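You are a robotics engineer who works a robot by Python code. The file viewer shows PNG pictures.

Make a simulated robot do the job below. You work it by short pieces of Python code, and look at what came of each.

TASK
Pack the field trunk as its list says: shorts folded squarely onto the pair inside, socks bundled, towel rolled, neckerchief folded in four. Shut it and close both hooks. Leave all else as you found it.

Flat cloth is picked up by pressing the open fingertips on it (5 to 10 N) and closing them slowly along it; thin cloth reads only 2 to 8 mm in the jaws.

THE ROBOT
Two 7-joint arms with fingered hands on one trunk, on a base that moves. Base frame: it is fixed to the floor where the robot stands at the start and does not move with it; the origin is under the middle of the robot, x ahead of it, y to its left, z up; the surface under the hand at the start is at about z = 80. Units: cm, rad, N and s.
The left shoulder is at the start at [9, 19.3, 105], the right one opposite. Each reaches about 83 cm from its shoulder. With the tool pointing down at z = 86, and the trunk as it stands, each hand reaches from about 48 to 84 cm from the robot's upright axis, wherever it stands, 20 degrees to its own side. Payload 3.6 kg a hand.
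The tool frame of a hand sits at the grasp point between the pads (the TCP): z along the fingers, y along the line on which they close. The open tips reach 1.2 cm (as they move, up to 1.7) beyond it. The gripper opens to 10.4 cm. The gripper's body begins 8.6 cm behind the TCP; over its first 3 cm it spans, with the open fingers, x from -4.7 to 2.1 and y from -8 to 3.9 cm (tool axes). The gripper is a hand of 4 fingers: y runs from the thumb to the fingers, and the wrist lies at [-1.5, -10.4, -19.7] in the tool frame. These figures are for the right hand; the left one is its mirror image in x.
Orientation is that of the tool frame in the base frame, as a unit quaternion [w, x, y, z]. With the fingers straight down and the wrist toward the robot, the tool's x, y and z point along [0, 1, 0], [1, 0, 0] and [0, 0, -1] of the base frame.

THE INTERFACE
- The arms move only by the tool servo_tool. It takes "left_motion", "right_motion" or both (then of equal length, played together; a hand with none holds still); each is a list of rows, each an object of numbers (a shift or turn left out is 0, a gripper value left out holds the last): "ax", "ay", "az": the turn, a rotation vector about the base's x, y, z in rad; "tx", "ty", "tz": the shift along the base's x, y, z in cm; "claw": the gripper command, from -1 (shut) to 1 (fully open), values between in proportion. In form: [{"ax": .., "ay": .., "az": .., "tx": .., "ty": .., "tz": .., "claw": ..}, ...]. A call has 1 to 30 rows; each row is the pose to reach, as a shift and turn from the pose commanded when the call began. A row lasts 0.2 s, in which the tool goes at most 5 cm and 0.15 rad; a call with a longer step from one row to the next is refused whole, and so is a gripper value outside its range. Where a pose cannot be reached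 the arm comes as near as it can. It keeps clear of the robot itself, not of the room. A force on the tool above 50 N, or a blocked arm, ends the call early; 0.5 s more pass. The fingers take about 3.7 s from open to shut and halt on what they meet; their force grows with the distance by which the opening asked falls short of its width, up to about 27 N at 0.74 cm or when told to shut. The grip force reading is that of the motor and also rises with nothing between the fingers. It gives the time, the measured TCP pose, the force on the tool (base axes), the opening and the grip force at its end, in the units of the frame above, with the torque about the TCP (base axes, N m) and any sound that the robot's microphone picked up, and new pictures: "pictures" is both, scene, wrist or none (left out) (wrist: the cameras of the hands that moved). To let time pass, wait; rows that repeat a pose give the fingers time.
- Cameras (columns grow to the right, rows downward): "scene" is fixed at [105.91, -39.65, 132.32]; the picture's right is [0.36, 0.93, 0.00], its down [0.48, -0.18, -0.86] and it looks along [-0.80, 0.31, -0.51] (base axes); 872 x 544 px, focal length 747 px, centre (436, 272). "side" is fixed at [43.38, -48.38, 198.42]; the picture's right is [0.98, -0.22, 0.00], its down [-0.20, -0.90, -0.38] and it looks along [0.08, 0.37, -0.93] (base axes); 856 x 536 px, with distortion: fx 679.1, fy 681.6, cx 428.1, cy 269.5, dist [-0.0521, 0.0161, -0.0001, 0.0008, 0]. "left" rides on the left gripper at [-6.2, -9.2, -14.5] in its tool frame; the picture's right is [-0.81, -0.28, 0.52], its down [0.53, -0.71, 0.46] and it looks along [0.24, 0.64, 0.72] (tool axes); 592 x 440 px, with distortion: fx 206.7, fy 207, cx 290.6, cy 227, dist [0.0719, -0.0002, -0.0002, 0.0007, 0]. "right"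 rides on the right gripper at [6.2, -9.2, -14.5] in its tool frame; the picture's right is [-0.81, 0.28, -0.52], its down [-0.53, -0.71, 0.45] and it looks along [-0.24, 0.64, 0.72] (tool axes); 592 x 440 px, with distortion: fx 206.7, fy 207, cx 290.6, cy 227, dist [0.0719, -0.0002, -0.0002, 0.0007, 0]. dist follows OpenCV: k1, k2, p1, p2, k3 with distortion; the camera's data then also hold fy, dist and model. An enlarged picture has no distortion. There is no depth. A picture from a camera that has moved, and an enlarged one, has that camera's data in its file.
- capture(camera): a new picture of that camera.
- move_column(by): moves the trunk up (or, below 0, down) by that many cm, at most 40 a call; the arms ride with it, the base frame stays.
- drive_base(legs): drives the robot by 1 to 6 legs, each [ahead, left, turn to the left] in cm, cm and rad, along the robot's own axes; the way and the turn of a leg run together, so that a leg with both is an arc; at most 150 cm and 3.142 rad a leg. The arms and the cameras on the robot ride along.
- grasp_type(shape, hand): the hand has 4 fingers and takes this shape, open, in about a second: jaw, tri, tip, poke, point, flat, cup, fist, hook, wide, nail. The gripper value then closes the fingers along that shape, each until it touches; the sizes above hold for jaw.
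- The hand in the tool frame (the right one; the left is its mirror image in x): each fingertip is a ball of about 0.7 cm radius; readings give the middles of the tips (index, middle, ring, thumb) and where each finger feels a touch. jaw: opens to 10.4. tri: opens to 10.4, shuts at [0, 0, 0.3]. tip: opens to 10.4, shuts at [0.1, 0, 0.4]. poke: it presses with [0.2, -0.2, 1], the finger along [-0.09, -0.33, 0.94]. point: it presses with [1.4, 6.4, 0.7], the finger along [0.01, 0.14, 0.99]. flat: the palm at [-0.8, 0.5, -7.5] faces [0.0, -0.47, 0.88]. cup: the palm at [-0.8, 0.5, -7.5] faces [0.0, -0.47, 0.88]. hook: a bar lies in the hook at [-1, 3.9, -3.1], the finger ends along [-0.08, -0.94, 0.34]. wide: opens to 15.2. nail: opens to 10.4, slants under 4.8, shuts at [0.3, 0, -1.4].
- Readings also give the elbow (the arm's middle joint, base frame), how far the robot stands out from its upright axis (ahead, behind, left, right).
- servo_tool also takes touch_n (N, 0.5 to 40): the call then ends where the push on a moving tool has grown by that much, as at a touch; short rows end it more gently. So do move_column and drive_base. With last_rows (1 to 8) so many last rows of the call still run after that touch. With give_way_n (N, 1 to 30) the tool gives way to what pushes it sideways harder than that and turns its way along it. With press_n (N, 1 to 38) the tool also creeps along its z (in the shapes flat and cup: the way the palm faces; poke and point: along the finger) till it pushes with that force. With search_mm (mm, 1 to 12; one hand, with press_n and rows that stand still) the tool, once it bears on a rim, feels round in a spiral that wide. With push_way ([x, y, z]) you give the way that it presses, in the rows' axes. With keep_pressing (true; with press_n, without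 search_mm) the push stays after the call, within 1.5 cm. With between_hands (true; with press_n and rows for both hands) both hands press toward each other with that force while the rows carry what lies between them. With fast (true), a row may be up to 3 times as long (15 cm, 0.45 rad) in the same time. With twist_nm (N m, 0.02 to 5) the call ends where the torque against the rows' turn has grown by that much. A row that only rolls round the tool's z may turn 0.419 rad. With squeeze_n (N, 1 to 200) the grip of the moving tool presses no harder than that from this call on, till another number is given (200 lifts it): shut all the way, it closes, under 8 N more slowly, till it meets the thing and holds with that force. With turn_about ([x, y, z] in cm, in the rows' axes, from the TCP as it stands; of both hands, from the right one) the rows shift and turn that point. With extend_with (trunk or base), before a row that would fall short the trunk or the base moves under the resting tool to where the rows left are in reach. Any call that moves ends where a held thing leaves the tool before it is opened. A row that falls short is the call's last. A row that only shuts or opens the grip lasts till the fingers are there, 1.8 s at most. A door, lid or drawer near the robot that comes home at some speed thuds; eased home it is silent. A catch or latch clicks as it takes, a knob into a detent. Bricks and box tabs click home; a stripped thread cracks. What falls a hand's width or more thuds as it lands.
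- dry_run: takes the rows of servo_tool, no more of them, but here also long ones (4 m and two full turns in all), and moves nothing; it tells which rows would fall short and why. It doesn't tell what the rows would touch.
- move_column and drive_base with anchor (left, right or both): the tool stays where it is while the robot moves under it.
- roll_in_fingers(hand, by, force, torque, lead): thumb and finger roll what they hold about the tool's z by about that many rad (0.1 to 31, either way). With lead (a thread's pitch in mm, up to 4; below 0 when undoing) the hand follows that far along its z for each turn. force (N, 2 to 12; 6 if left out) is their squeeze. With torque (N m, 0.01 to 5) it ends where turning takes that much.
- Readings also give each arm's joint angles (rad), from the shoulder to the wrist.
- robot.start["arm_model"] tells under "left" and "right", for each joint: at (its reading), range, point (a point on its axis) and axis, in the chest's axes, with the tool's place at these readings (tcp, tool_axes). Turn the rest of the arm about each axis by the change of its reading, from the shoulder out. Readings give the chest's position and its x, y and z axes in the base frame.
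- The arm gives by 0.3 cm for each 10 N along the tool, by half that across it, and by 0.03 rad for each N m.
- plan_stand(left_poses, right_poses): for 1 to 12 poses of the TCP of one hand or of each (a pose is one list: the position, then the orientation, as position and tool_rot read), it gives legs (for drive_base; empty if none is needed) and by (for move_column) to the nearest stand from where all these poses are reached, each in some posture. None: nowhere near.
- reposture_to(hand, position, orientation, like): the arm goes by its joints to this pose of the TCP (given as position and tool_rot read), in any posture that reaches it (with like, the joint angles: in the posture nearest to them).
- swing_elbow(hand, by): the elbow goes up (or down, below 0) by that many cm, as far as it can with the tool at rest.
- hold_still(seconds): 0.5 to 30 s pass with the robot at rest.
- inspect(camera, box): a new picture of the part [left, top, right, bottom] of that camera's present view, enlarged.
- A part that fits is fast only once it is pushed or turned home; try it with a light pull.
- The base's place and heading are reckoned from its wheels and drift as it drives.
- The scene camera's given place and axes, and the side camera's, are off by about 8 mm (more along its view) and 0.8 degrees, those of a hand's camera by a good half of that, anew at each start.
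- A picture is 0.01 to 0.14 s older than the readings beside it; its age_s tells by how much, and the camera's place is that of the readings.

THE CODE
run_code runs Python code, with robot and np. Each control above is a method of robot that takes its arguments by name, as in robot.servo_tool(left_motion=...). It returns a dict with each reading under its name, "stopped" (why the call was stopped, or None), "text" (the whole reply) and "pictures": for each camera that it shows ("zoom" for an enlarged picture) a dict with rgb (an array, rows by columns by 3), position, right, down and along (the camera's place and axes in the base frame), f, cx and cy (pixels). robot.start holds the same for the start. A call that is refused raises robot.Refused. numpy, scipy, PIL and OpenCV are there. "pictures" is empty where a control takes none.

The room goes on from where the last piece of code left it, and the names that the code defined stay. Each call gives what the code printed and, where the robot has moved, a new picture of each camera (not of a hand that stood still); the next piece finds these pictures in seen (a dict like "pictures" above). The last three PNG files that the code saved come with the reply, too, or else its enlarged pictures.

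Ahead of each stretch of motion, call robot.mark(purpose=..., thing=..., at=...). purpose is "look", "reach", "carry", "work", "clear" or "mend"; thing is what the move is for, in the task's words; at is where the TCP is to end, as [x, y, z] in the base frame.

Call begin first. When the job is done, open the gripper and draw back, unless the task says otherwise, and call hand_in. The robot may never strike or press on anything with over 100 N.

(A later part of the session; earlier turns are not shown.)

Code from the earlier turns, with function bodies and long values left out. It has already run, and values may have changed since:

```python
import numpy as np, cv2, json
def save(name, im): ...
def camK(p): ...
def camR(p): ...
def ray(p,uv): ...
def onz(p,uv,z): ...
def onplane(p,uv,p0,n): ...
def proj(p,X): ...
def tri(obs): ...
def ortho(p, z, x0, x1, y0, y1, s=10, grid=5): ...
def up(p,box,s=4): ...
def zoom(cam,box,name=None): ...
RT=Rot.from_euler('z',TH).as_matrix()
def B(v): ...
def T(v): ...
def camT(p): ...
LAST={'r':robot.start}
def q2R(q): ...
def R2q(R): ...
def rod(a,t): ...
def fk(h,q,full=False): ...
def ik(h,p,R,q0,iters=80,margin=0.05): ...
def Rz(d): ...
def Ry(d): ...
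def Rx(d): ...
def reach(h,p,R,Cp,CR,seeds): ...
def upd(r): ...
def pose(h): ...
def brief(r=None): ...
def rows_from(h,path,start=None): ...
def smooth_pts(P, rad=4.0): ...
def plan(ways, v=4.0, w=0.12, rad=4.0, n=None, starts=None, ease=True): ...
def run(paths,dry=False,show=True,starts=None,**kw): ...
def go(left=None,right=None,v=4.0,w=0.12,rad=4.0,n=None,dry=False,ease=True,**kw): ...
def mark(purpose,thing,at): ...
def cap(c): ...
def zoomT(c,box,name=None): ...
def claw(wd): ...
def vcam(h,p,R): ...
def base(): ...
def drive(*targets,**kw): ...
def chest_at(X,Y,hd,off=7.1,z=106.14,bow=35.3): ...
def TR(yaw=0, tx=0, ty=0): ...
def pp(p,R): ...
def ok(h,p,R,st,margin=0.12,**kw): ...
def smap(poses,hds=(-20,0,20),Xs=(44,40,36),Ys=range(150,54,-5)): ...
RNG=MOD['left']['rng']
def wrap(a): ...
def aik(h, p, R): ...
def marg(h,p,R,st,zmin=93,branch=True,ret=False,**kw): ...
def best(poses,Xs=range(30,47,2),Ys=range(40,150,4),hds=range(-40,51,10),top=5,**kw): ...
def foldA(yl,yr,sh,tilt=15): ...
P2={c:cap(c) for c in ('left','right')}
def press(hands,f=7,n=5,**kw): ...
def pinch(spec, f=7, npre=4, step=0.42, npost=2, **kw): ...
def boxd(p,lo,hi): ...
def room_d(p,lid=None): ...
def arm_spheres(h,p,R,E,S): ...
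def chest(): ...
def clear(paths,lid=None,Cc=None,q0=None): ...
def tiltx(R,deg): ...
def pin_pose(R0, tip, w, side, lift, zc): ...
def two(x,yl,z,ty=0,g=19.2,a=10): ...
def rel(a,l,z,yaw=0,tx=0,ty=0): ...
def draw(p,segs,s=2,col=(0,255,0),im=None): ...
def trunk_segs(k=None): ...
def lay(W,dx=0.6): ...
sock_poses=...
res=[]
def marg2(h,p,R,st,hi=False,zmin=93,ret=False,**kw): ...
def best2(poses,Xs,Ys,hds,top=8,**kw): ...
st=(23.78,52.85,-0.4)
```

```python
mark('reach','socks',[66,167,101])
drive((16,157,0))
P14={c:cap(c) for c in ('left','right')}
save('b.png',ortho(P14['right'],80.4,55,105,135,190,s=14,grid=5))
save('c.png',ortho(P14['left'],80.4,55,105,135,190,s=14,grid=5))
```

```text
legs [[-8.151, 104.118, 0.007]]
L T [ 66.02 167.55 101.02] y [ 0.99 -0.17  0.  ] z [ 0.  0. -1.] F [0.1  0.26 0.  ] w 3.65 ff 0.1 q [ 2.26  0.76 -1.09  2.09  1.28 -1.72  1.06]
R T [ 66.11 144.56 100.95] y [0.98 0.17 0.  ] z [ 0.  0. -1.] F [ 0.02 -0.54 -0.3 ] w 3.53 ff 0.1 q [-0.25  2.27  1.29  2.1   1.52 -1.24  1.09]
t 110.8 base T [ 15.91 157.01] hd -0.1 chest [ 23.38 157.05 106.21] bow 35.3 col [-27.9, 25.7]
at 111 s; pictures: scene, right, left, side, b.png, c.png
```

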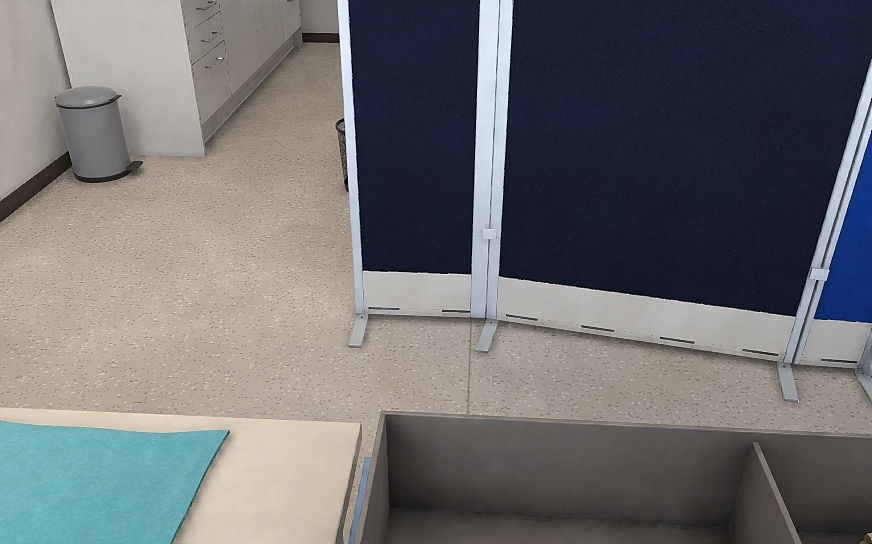

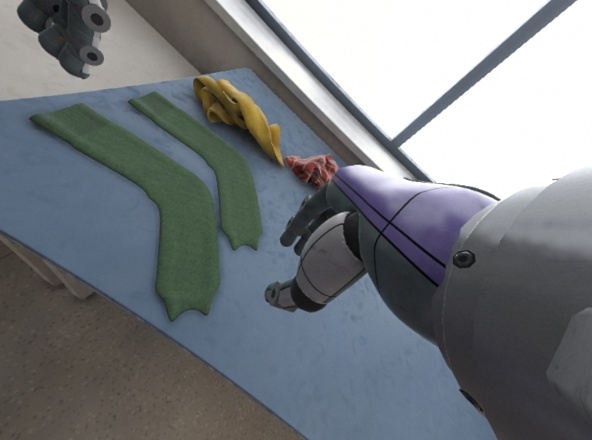

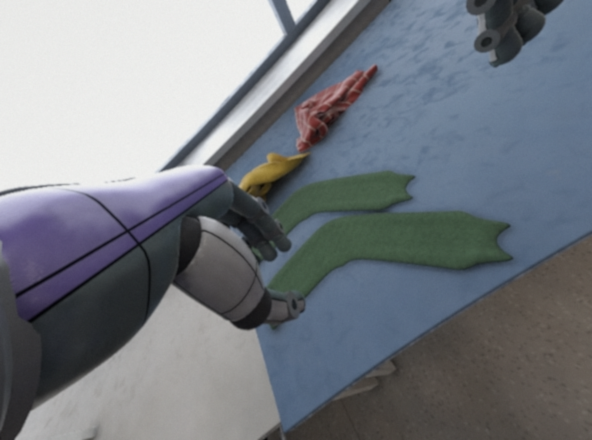

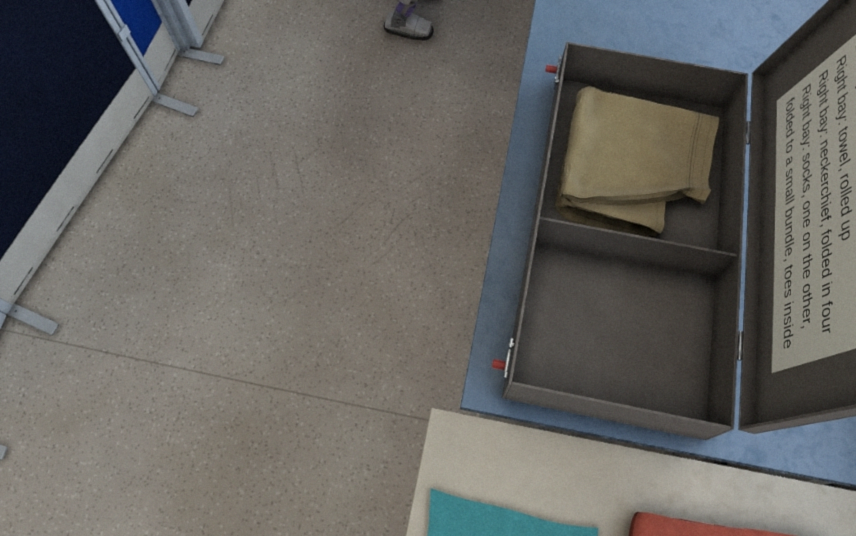

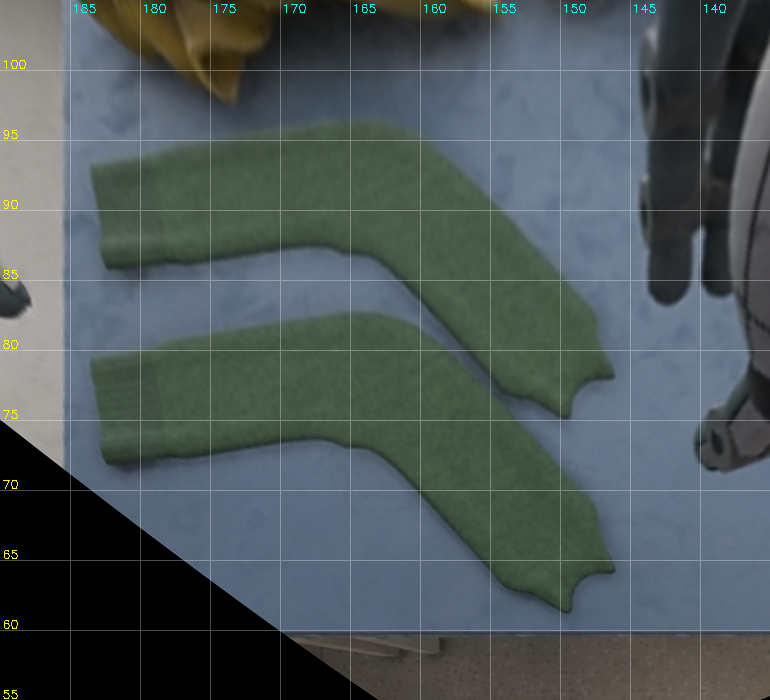

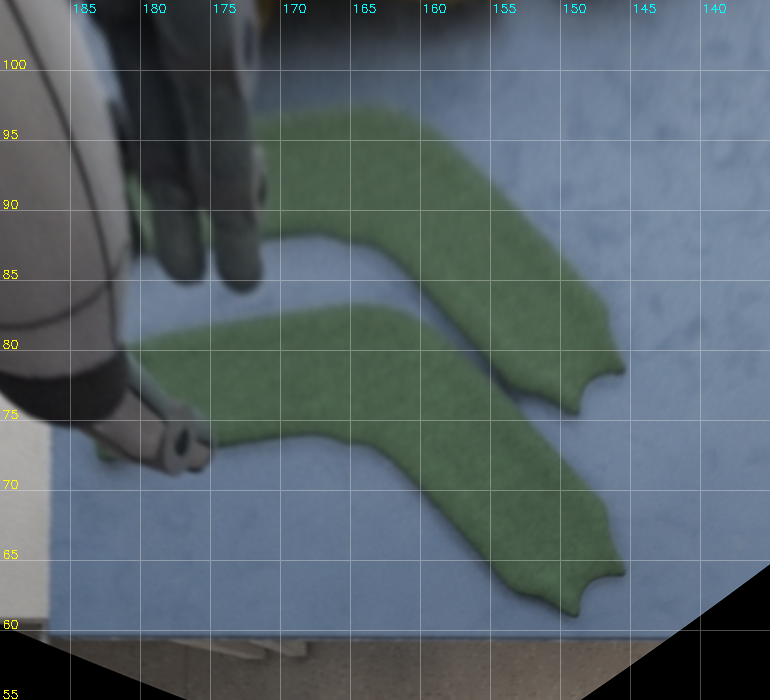

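```python
def stand(): b,hd=base(); return (b[0],b[1],np.degrees(hd))
def trace(h,q1,lid=None):
    Cp,CR=chest(); q0=np.array(LAST['r'][h+'_joint angles']); S=Cp+CR@np.array([2,19.26*(1 if h=='left' else -1),0])
    for t in np.linspace(0,1,7):
        p,R,pts,_=fk(h,q0+(q1-q0)*t,True); print(round(t,2),Cp+CR@p,(CR@R)[:,2],'elbow',Cp+CR@pts[3])
for tgt,yaw in (([80,148,96],46),([76,144,98],30)):
    m,q1=marg2('right',tgt,TR(yaw),stand(),ret=True); print(m,q1); trace('right',q1)
```

```text
0.74 [ 2.2   0.58 -1.23  1.36  1.53 -1.27 -0.04]
0.0 [ 66.11 144.58 100.95] [ 0.  0. -1.] elbow [ 42.47 115.72 118.82]
0.17 [ 68.25 126.86 104.74] [ 0.08  0.01 -1.  ] elbow [ 33.18 110.18 117.42]
0.33 [ 66.47 115.25 102.06] [ 0.1   0.15 -0.98] elbow [ 27.86 107.05 110.45]
0.5 [ 67.81 114.19  95.07] [ 0.07  0.35 -0.93] elbow [ 29.2  106.88 101.96]
0.67 [ 73.15 123.06  90.58] [-0.02  0.44 -0.9 ] elbow [ 36.49 109.79  96.9 ]
0.83 [ 78.08 136.6   91.59] [-0.1   0.33 -0.94] elbow [ 45.87 115.38  98.41]
1.0 [ 80.37 148.05  96.06] [ 0.  0. -1.] elbow [ 52.51 122.84 106.26]
0.67 [ 2.24  0.76 -1.24  1.66  1.41 -1.33  0.37]
0.0 [ 66.11 144.58 100.95] [ 0.  0. -1.] elbow [ 42.47 115.72 118.82]
0.17 [ 67.69 128.35 104.57] [ 0.08 -0.02 -1.  ] elbow [ 33.46 110.63 118.21]
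0.33 [ 65.8  117.69 102.98] [ 0.11  0.1  -0.99] elbow [ 27.86 107.43 112.32]
0.5 [ 66.38 116.11  97.65] [ 0.09  0.28 -0.96] elbow [ 28.24 106.62 104.65]
0.67 [ 70.42 123.08  94.01] [ 0.02  0.38 -0.93] elbow [ 34.26 108.34  99.65]
0.83 [ 74.44 134.33  94.65] [-0.06  0.29 -0.95] elbow [ 42.73 112.37 100.43]
1.0 [ 76.37 144.05  98.06] [ 0.  0. -1.] elbow [ 49.31 118.15 107.27]
at 111 s; pictures: none, as the robot has not moved
```

```python
def repost(h,p,R,like=None):
    kw={} if like is None else dict(like=[float(x) for x in like])
    r=upd(robot.reposture_to(hand=h,position=[float(x) for x in B(p)],orientation=R2q(RT@R),**kw)); brief(r); return r
mark('reach','socks',[81.3,151.9,81.6])
m,q1=marg2('right',[78,146,96],TR(42),stand(),ret=True); print(m,q1)
try: repost('right',[78,146,96],TR(42),q1)
except robot.Refused as e: print('refused',e)
```

```text
0.75 [ 2.2   0.69 -1.25  1.5   1.51 -1.26  0.08]
L T [ 66.03 167.61 101.03] y [ 0.99 -0.17  0.  ] z [ 0.  0. -1.] F [ 0.19  0.31 -0.3 ] w 3.65 ff 0.1 q [ 2.26  0.76 -1.09  2.09  1.29 -1.73  1.06]
R T [ 78.01 146.01  96.04] y [0.75 0.67 0.  ] z [-0.  0. -1.] F [ 0.16 -0.59 -0.4 ] w 3.53 ff 0.1 q [ 2.2   0.69 -1.23  1.52  1.5  -1.27  0.1 ]
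t 115.6 base T [ 15.91 157.02] hd -0.1 chest [ 23.42 157.08 106.06] bow 35.4 col [-27.9, 25.7]
at 116 s; pictures: scene, right, side
```

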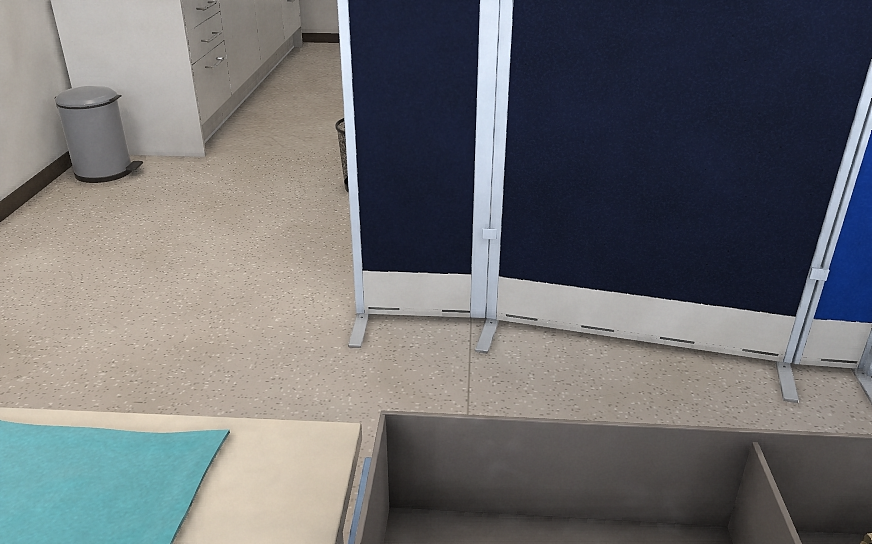

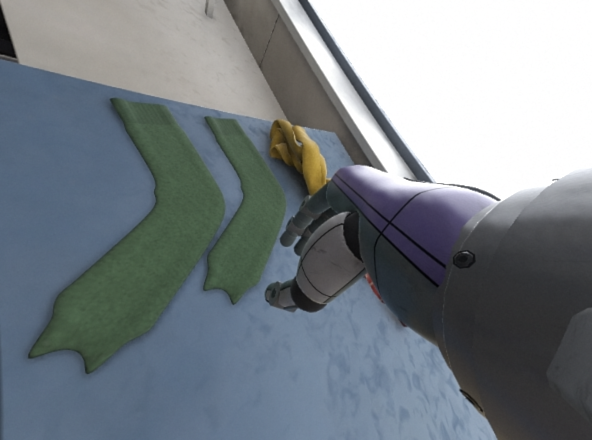

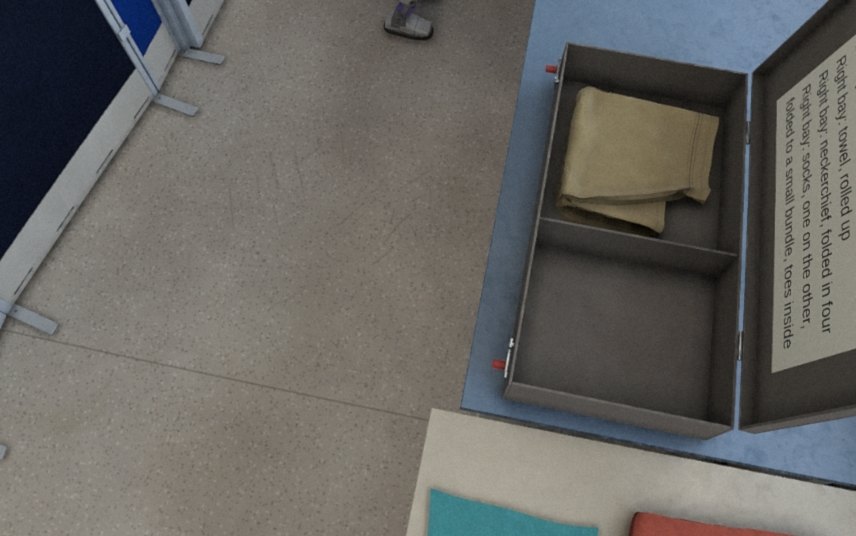

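```python
RLs=TR(8);RRs=TR(46)
pa=plan({'left':[([90.6,175.5,88],RLs,claw(4.6)),([90.6,175.5,82.3],RLs)],'right':[([81.3,151.9,88],RRs,claw(4.6)),([81.3,151.9,82.3],RRs)]},v=3.5,rad=3)
clear(pa); r=run(pa,dry=True)
if 'every row is in reach' in r['text']:
    mark('reach','socks',[90.6,175.5,81.5]); run(pa,show=False)
    pinch({'left':0,'right':1},f=6,npre=7)
    zoom('left',[180,170,420,380],'a.png'); zoom('right',[170,170,410,380],'b.png');
```

```text
left least clearance (np.float64(6.4), 'knuck', 'table', 11) joint margin 0.3 end q [ 2.    0.47 -1.29  1.03  0.9  -1.16  0.75]
right least clearance (np.float64(6.4), 'knuck', 'table', 11) joint margin 0.74 end q [ 1.99  0.52 -1.33  1.35  1.37 -1.02 -0.  ]
dry: every row is in reach
left fingertips at the last pose, as now bent (base frame): [[157.2, 121.1, 81.9], [157.7, 122.7, 81.9], [158.3, 124.3, 82.2], [152.5, 123.1, 82.0]]
right fingertips at the last pose, as now bent (base frame): [[138.9, 106.2, 81.9], [139.5, 104.7, 81.9], [140.2, 103.2, 82.3], [134.4, 103.8, 82.0]]
L T [ 90.55 175.34  81.25] y [0.99 0.13 0.  ] z [ 0. -0. -1.] F [-0.08 -1.03  6.7 ] w 0.91 ff 26.6 q [ 1.97  0.46 -1.27  1.03  0.88 -1.14  0.74]
R T [ 82.62 153.24  81.14] y [0.7  0.72 0.  ] z [ 0.01 -0.   -1.  ] F [ 1.3  -1.17  6.  ] w 0.79 ff 27.8 q [ 1.95  0.45 -1.3   1.25  1.33 -1.01 -0.04]
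t 122.8 base T [ 15.91 157.02] hd -0.1 chest [ 23.28 157.05 106.25] bow 35.2 col [-27.9, 25.7]
   > left joints allow a turn about the tool's z of: [0.873, -0.873]
   > right joints allow a turn about the tool's z of: [2.094, -0.698]
at 123 s; pictures: scene, right, left, side, a.png, b.png
```

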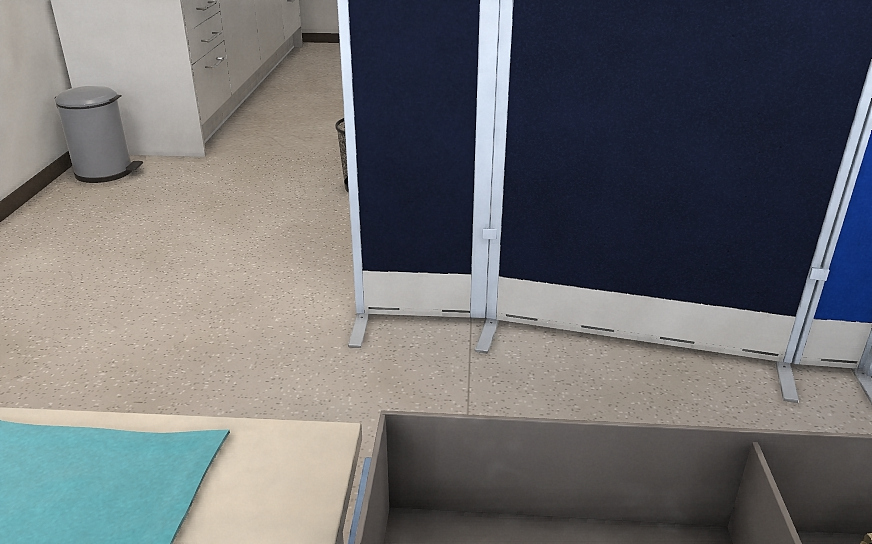

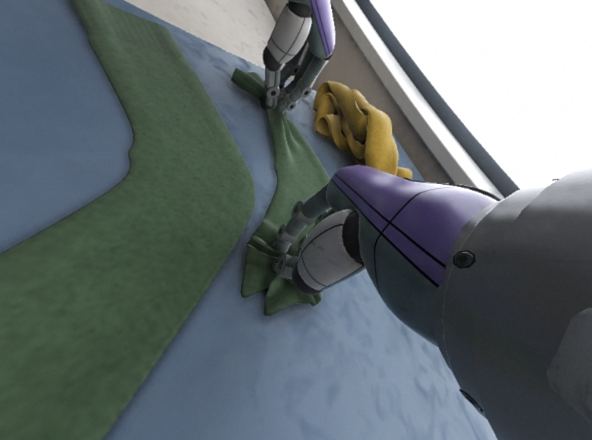

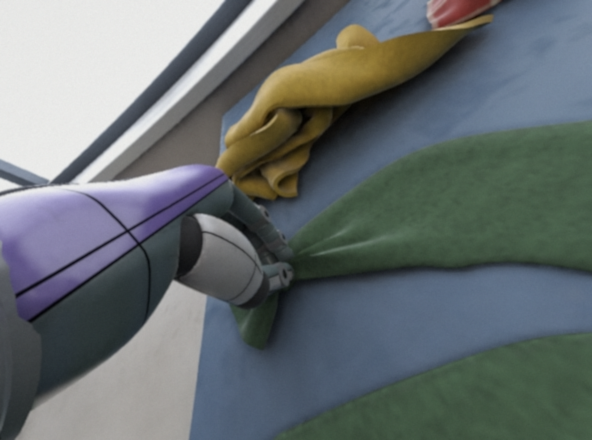

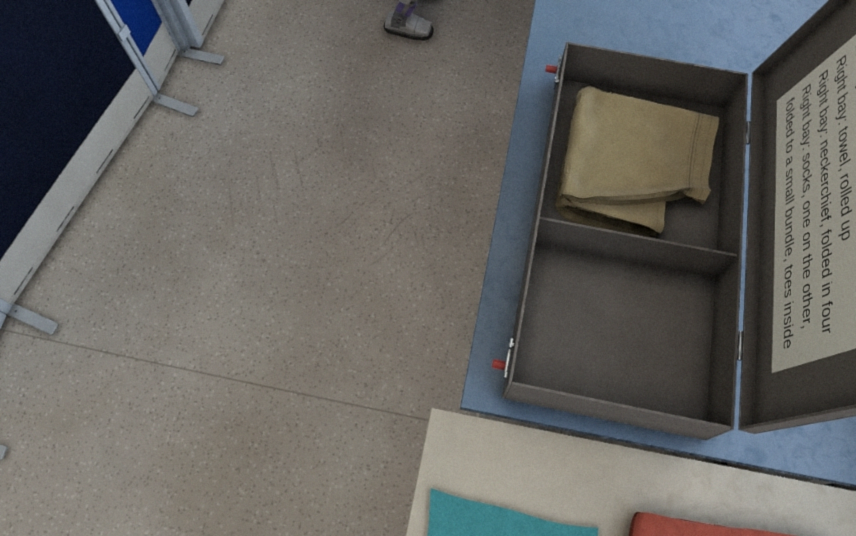

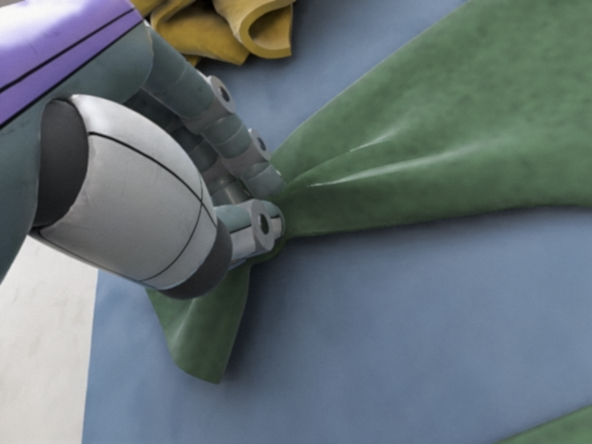

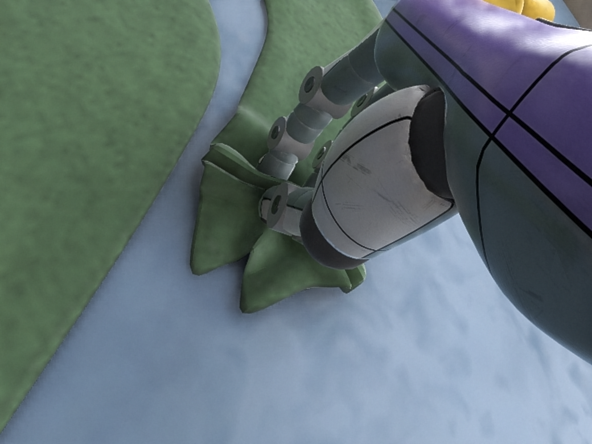

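```python
pL,_=pose('left'); pR,_=pose('right')
mark('carry','socks',pL+[-14,0,1.5])
def arc(p): return [(p+[-1,0,6],None),(p+[-11.5,0,6],None),(p+[-14,0,1.6],None)]
go(left=arc(pL),right=arc(pR),v=2,rad=4)
P15={c:cap(c) for c in ('left','right')}
save('b.png',ortho(P15['right'],80.8,55,95,140,190,s=14,grid=5))
save('c.png',ortho(P15['left'],80.8,55,95,140,190,s=14,grid=5))
```

```text
L T [ 76.58 175.49  82.38] y [ 0.99  0.14 -0.  ] z [-0.  0. -1.] F [ 0.49 -0.11  0.2 ] w 0.36 ff 26.7 q [ 1.89  0.83 -1.27  1.84  0.82 -1.4   1.11]
R T [ 68.62 153.33  82.34] y [ 0.69  0.72 -0.  ] z [ 0.   -0.01 -1.  ] F [ 0.78 -0.75 -0.3 ] w 0.62 ff 26.6 q [ 1.9   0.72 -1.31  1.97  1.13 -1.12  0.44]
t 125.8 base T [ 15.91 157.02] hd -0.1 chest [ 23.38 157.09 106.26] bow 35.3 col [-27.9, 25.7]
   > left joints allow a turn about the tool's z of: [2.443, -2.269]
   > right joints allow a turn about the tool's z of: [2.269, -3.142]
at 126 s; pictures: scene, right, left, side, b.png, c.png
```

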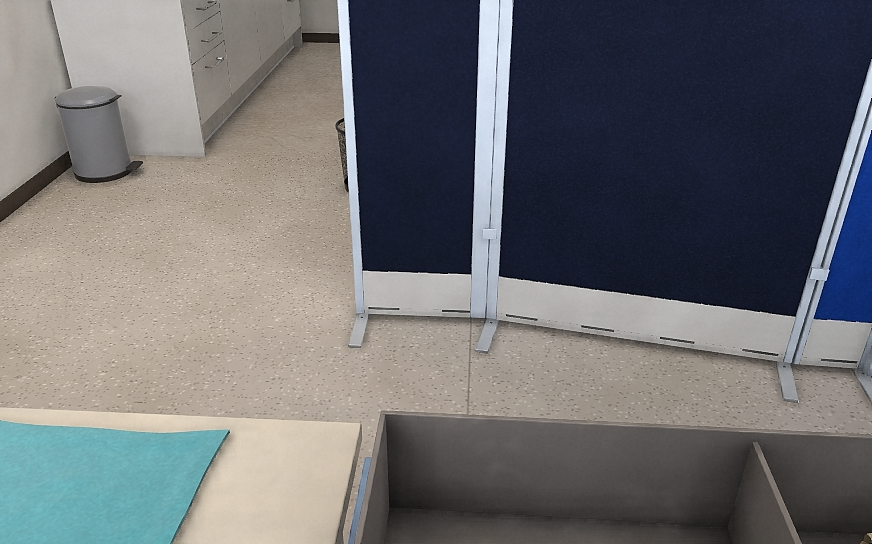

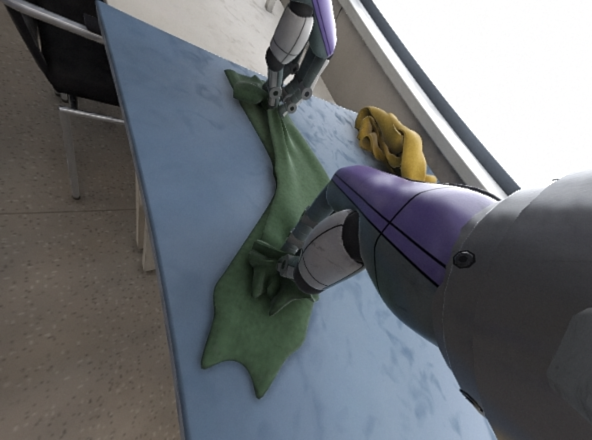

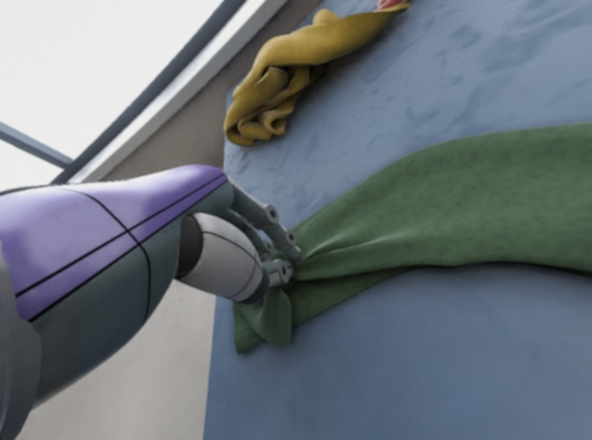

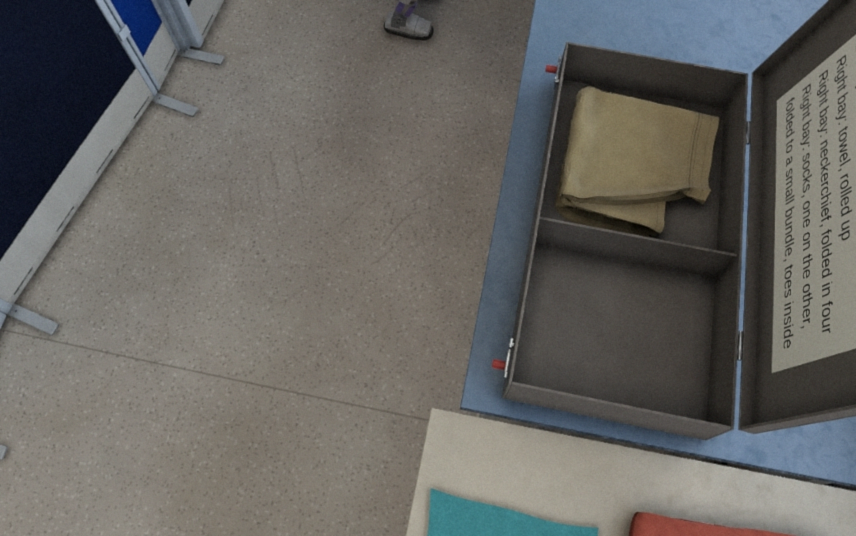

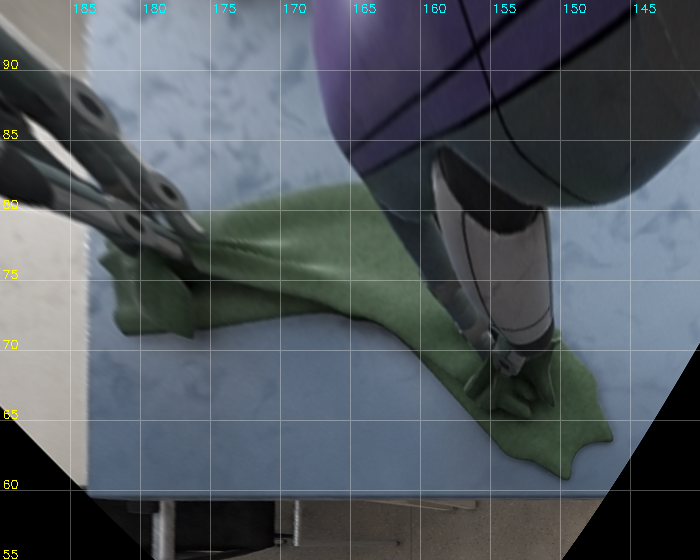

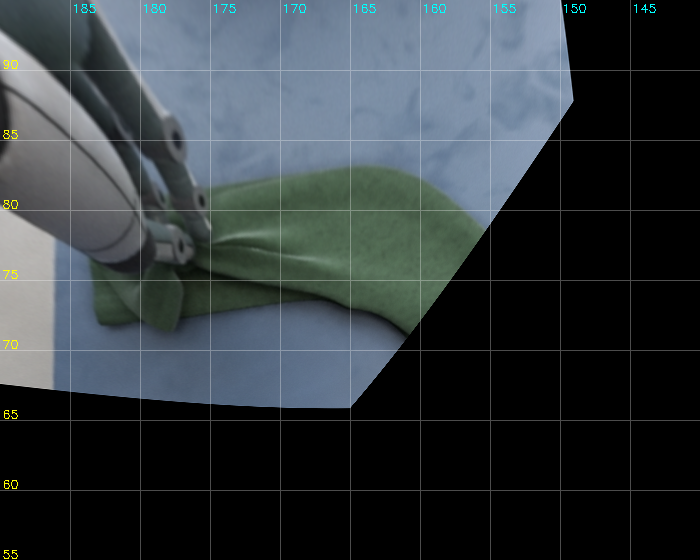

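```python
pL,RLn=pose('left'); pR,RRn=pose('right'); yR=RRn[:,1]
mark('clear','socks',[72,182,96])
pl=[];pr=[]
for i,w in enumerate(np.linspace(0.6,5,9)[1:]):
    pl.append((pL,RLn,claw(w))); pr.append((pR-yR*(w-0.6)/2,RRn,claw(w)))
run({'left':pl,'right':pr},show=False)
pL,_=pose('left'); pR,_=pose('right')
go(left=[(pL+[0,0,6],None),([70,184,97],TR(-20))],right=[(pR+[0,0,6],None),([69,150,95],TR(46),claw(6))],v=3)
P16={c:cap(c) for c in ('left','right')}
save('b.png',ortho(P16['right'],80.9,55,95,140,190,s=14,grid=5))
save('c.png',ortho(P16['left'],80.9,55,95,140,190,s=14,grid=5))
zoom('right',[90,80,330,350],'a.png');
```

```text
L T [ 70.01 184.03  97.02] y [ 0.94 -0.34 -0.  ] z [-0. -0. -1.] F [-0.3   0.41 -0.2 ] w 4.73 ff 0.1 q [ 2.06  1.19 -1.03  1.9   1.44 -1.38  0.35]
R T [ 69.   149.96  94.96] y [0.69 0.72 0.  ] z [ 0.  0. -1.] F [ 0.26 -0.32 -0.8 ] w 5.78 ff 0.1 q [ 2.12  0.78 -1.18  1.92  1.44 -1.3   0.34]
t 130.2 base T [ 15.91 157.02] hd -0.1 chest [ 23.38 157.09 106.28] bow 35.3 col [-27.9, 25.7]
   > left joints allow a turn about the tool's z of: [2.269, -2.967]
   > right joints allow a turn about the tool's z of: [3.142, -2.793]
at 130 s; pictures: scene, right, left, side, b.png, c.png, a.png
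```

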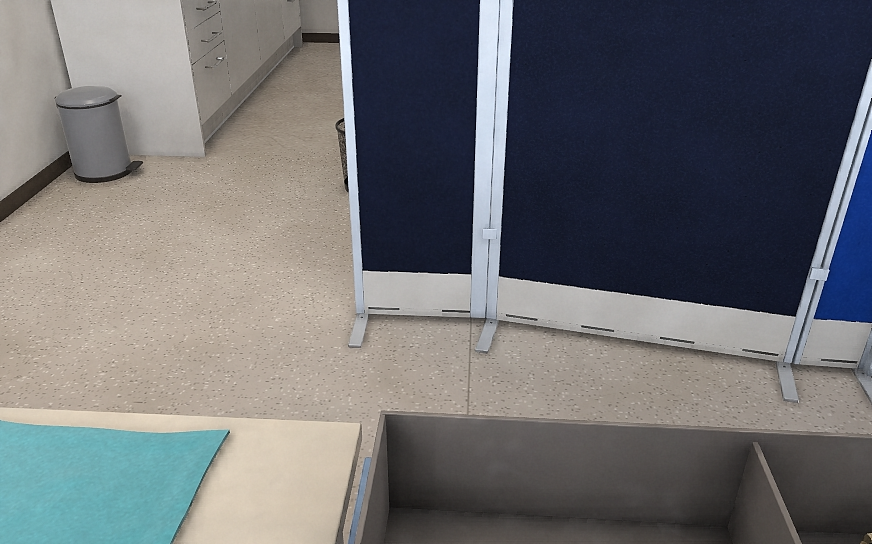

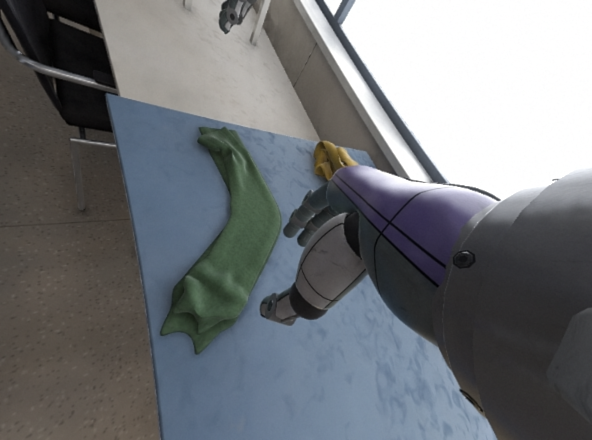

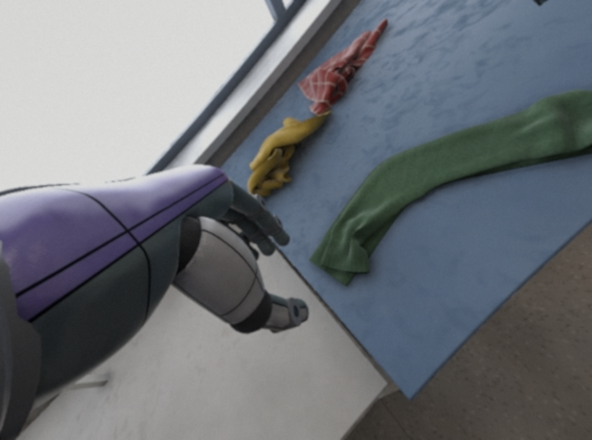

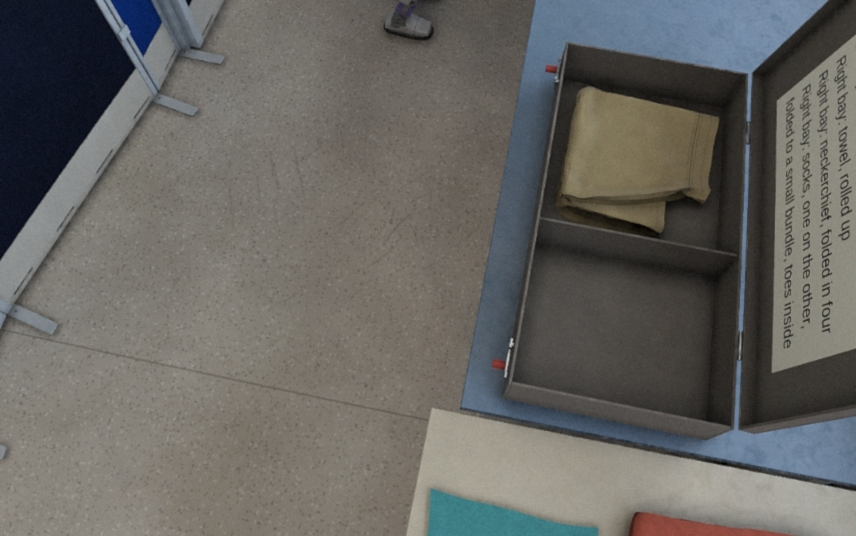

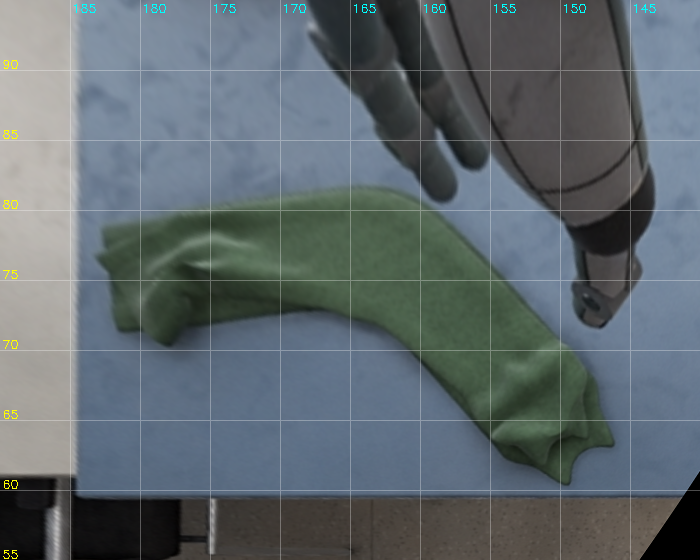

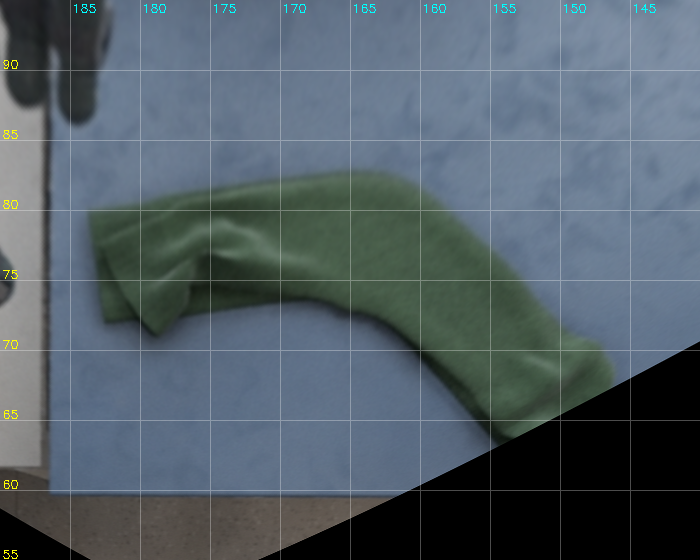

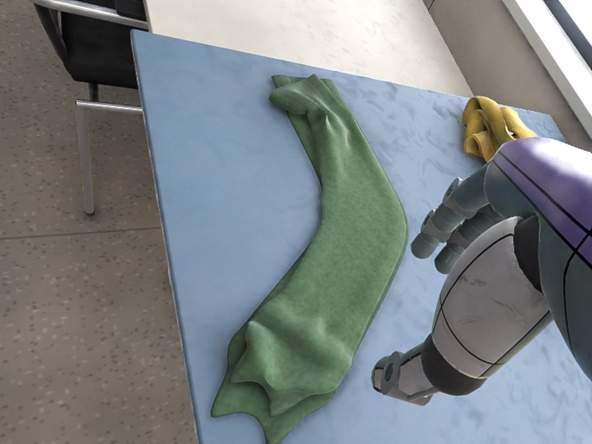

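```python
R1=TR(65.5)
pa=plan({'right':[([74.9,160.5,88],R1,claw(6.2)),([74.9,160.5,82.6],R1)]},v=3,rad=3)
clear(pa); r=run(pa,dry=True)
if 'every row is in reach' in r['text']:
    mark('reach','socks',[74.9,160.5,81.6]); run(pa,show=False)
    pinch({'right':0},f=9,npre=7)
    zoom('right',[150,130,390,400],'b.png'); zoom('left',[300,60,592,300],'a.png');
```

```text
right least clearance (np.float64(6.7), 'knuck', 'table', 8) joint margin 0.62 end q [ 1.94  0.41 -1.29  1.46  1.43 -1.08 -0.16]
dry: every row is in reach
right fingertips at the last pose, as now bent (base frame): [[136.9, 118.1, 82.2], [138.1, 116.8, 82.2], [139.1, 115.6, 82.6], [131.7, 112.7, 82.3]]
L T [ 69.97 184.    97.04] y [ 0.94 -0.34 -0.  ] z [-0. -0. -1.] F [-0.05 -0.13 -0.1 ] w 4.73 ff 0.0 q [ 2.06  1.18 -1.03  1.9   1.44 -1.38  0.36]
R T [ 75.06 160.6   81.3 ] y [0.41 0.91 0.01] z [ 0.01  0.01 -1.  ] F [ 2.79 -0.82 10.3 ] w 0.84 ff 27.1 q [ 1.91  0.41 -1.28  1.45  1.4  -1.06 -0.18]
t 139.9 base T [ 15.92 157.02] hd -0.1 chest [ 23.34 157.09 106.19] bow 35.3 col [-27.9, 25.7]
   > right joints allow a turn about the tool's z of: [2.793, -1.047]
at 140 s; pictures: scene, right, side, b.png, a.png
```

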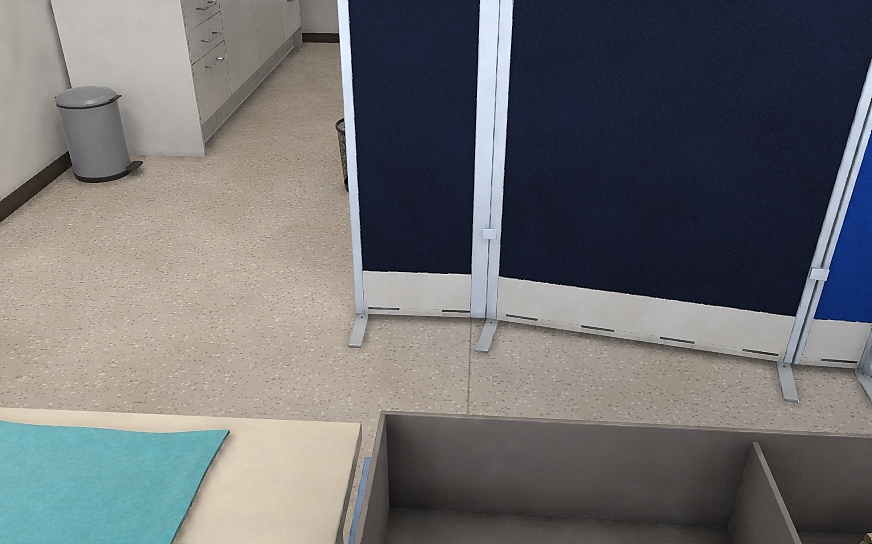

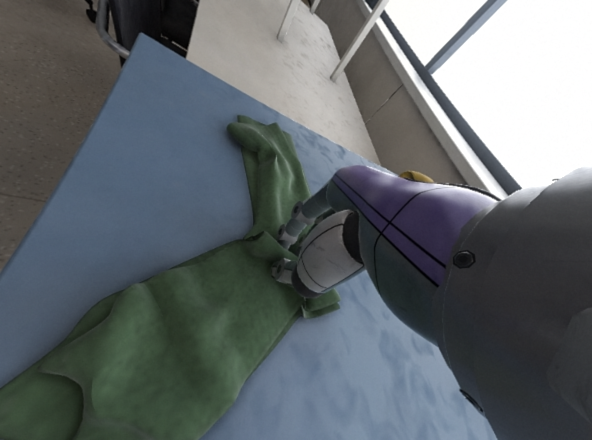

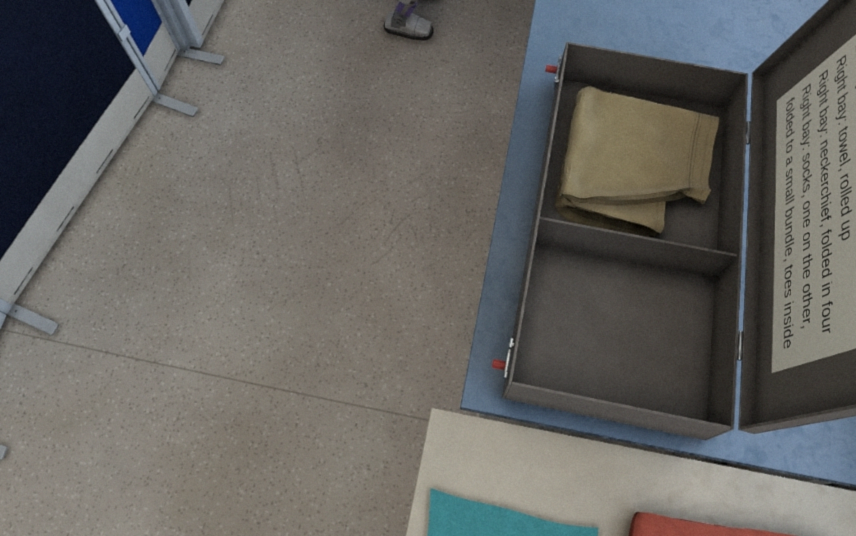

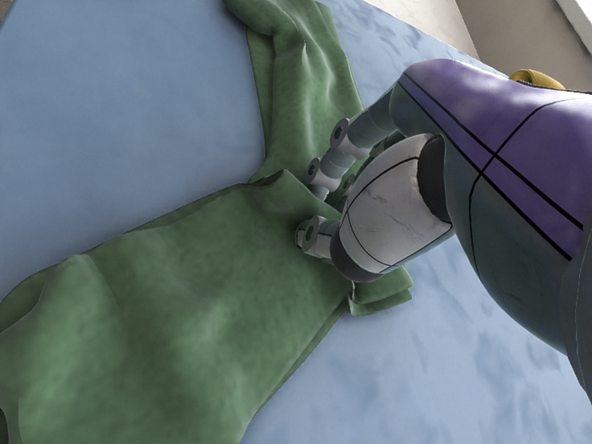

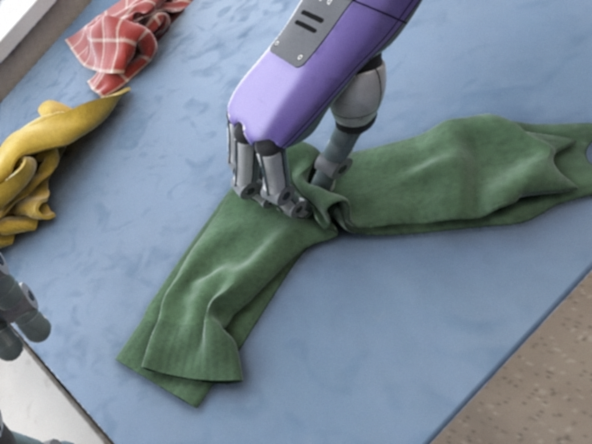

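```python
brief()
mark('work','socks',[74.5,150.5,83.3])
pa=plan({'right':[([75.1,161.5,89],R1),([75.3,164.5,98.8],R1)]},v=2.2); clear(pa)
run(pa)
P17={c:cap(c) for c in ('left','right')}
zoom('left',[300,0,592,300],'a.png'); zoom('right',[130,150,370,420],'b.png'); save('c.png',P17['left']['rgb'])
```

```text
L T [ 69.97 184.    97.04] y [ 0.94 -0.34 -0.  ] z [-0. -0. -1.] F [-0.05 -0.13 -0.1 ] w 4.73 ff 0.0 q [ 2.06  1.18 -1.03  1.9   1.44 -1.38  0.36]
R T [ 75.06 160.6   81.3 ] y [0.41 0.91 0.01] z [ 0.01  0.01 -1.  ] F [ 2.79 -0.82 10.3 ] w 0.84 ff 27.1 q [ 1.91  0.41 -1.28  1.45  1.4  -1.06 -0.18]
t 139.9 base T [ 15.92 157.02] hd -0.1 chest [ 23.34 157.09 106.19] bow 35.3 col [-27.9, 25.7]
   > right joints allow a turn about the tool's z of: [2.793, -1.047]
right least clearance (np.float64(6.2), 'knuck', 'table', 0) joint margin 0.63 end q [ 2.23  0.23 -1.18  1.26  1.56 -1.33 -0.12]
L T [ 70.02 184.    97.02] y [ 0.94 -0.34 -0.  ] z [-0. -0. -1.] F [ 0.36  0.17 -0.2 ] w 4.73 ff 0.1 q [ 2.06  1.18 -1.03  1.9   1.44 -1.38  0.36]
R T [ 75.15 164.43  98.16] y [ 0.42  0.91 -0.01] z [-0.01 -0.01 -1.  ] F [ 0.43 -0.46 -1.  ] w 0.43 ff 27.1 q [ 2.22  0.23 -1.17  1.27  1.54 -1.34 -0.11]
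t 142.5 base T [ 15.91 157.02] hd -0.1 chest [ 23.39 157.09 106.19] bow 35.3 col [-27.9, 25.7]
   > right joints allow a turn about the tool's z of: [2.269, -0.698]
at 143 s; pictures: scene, right, side, a.png, b.png, c.png
```

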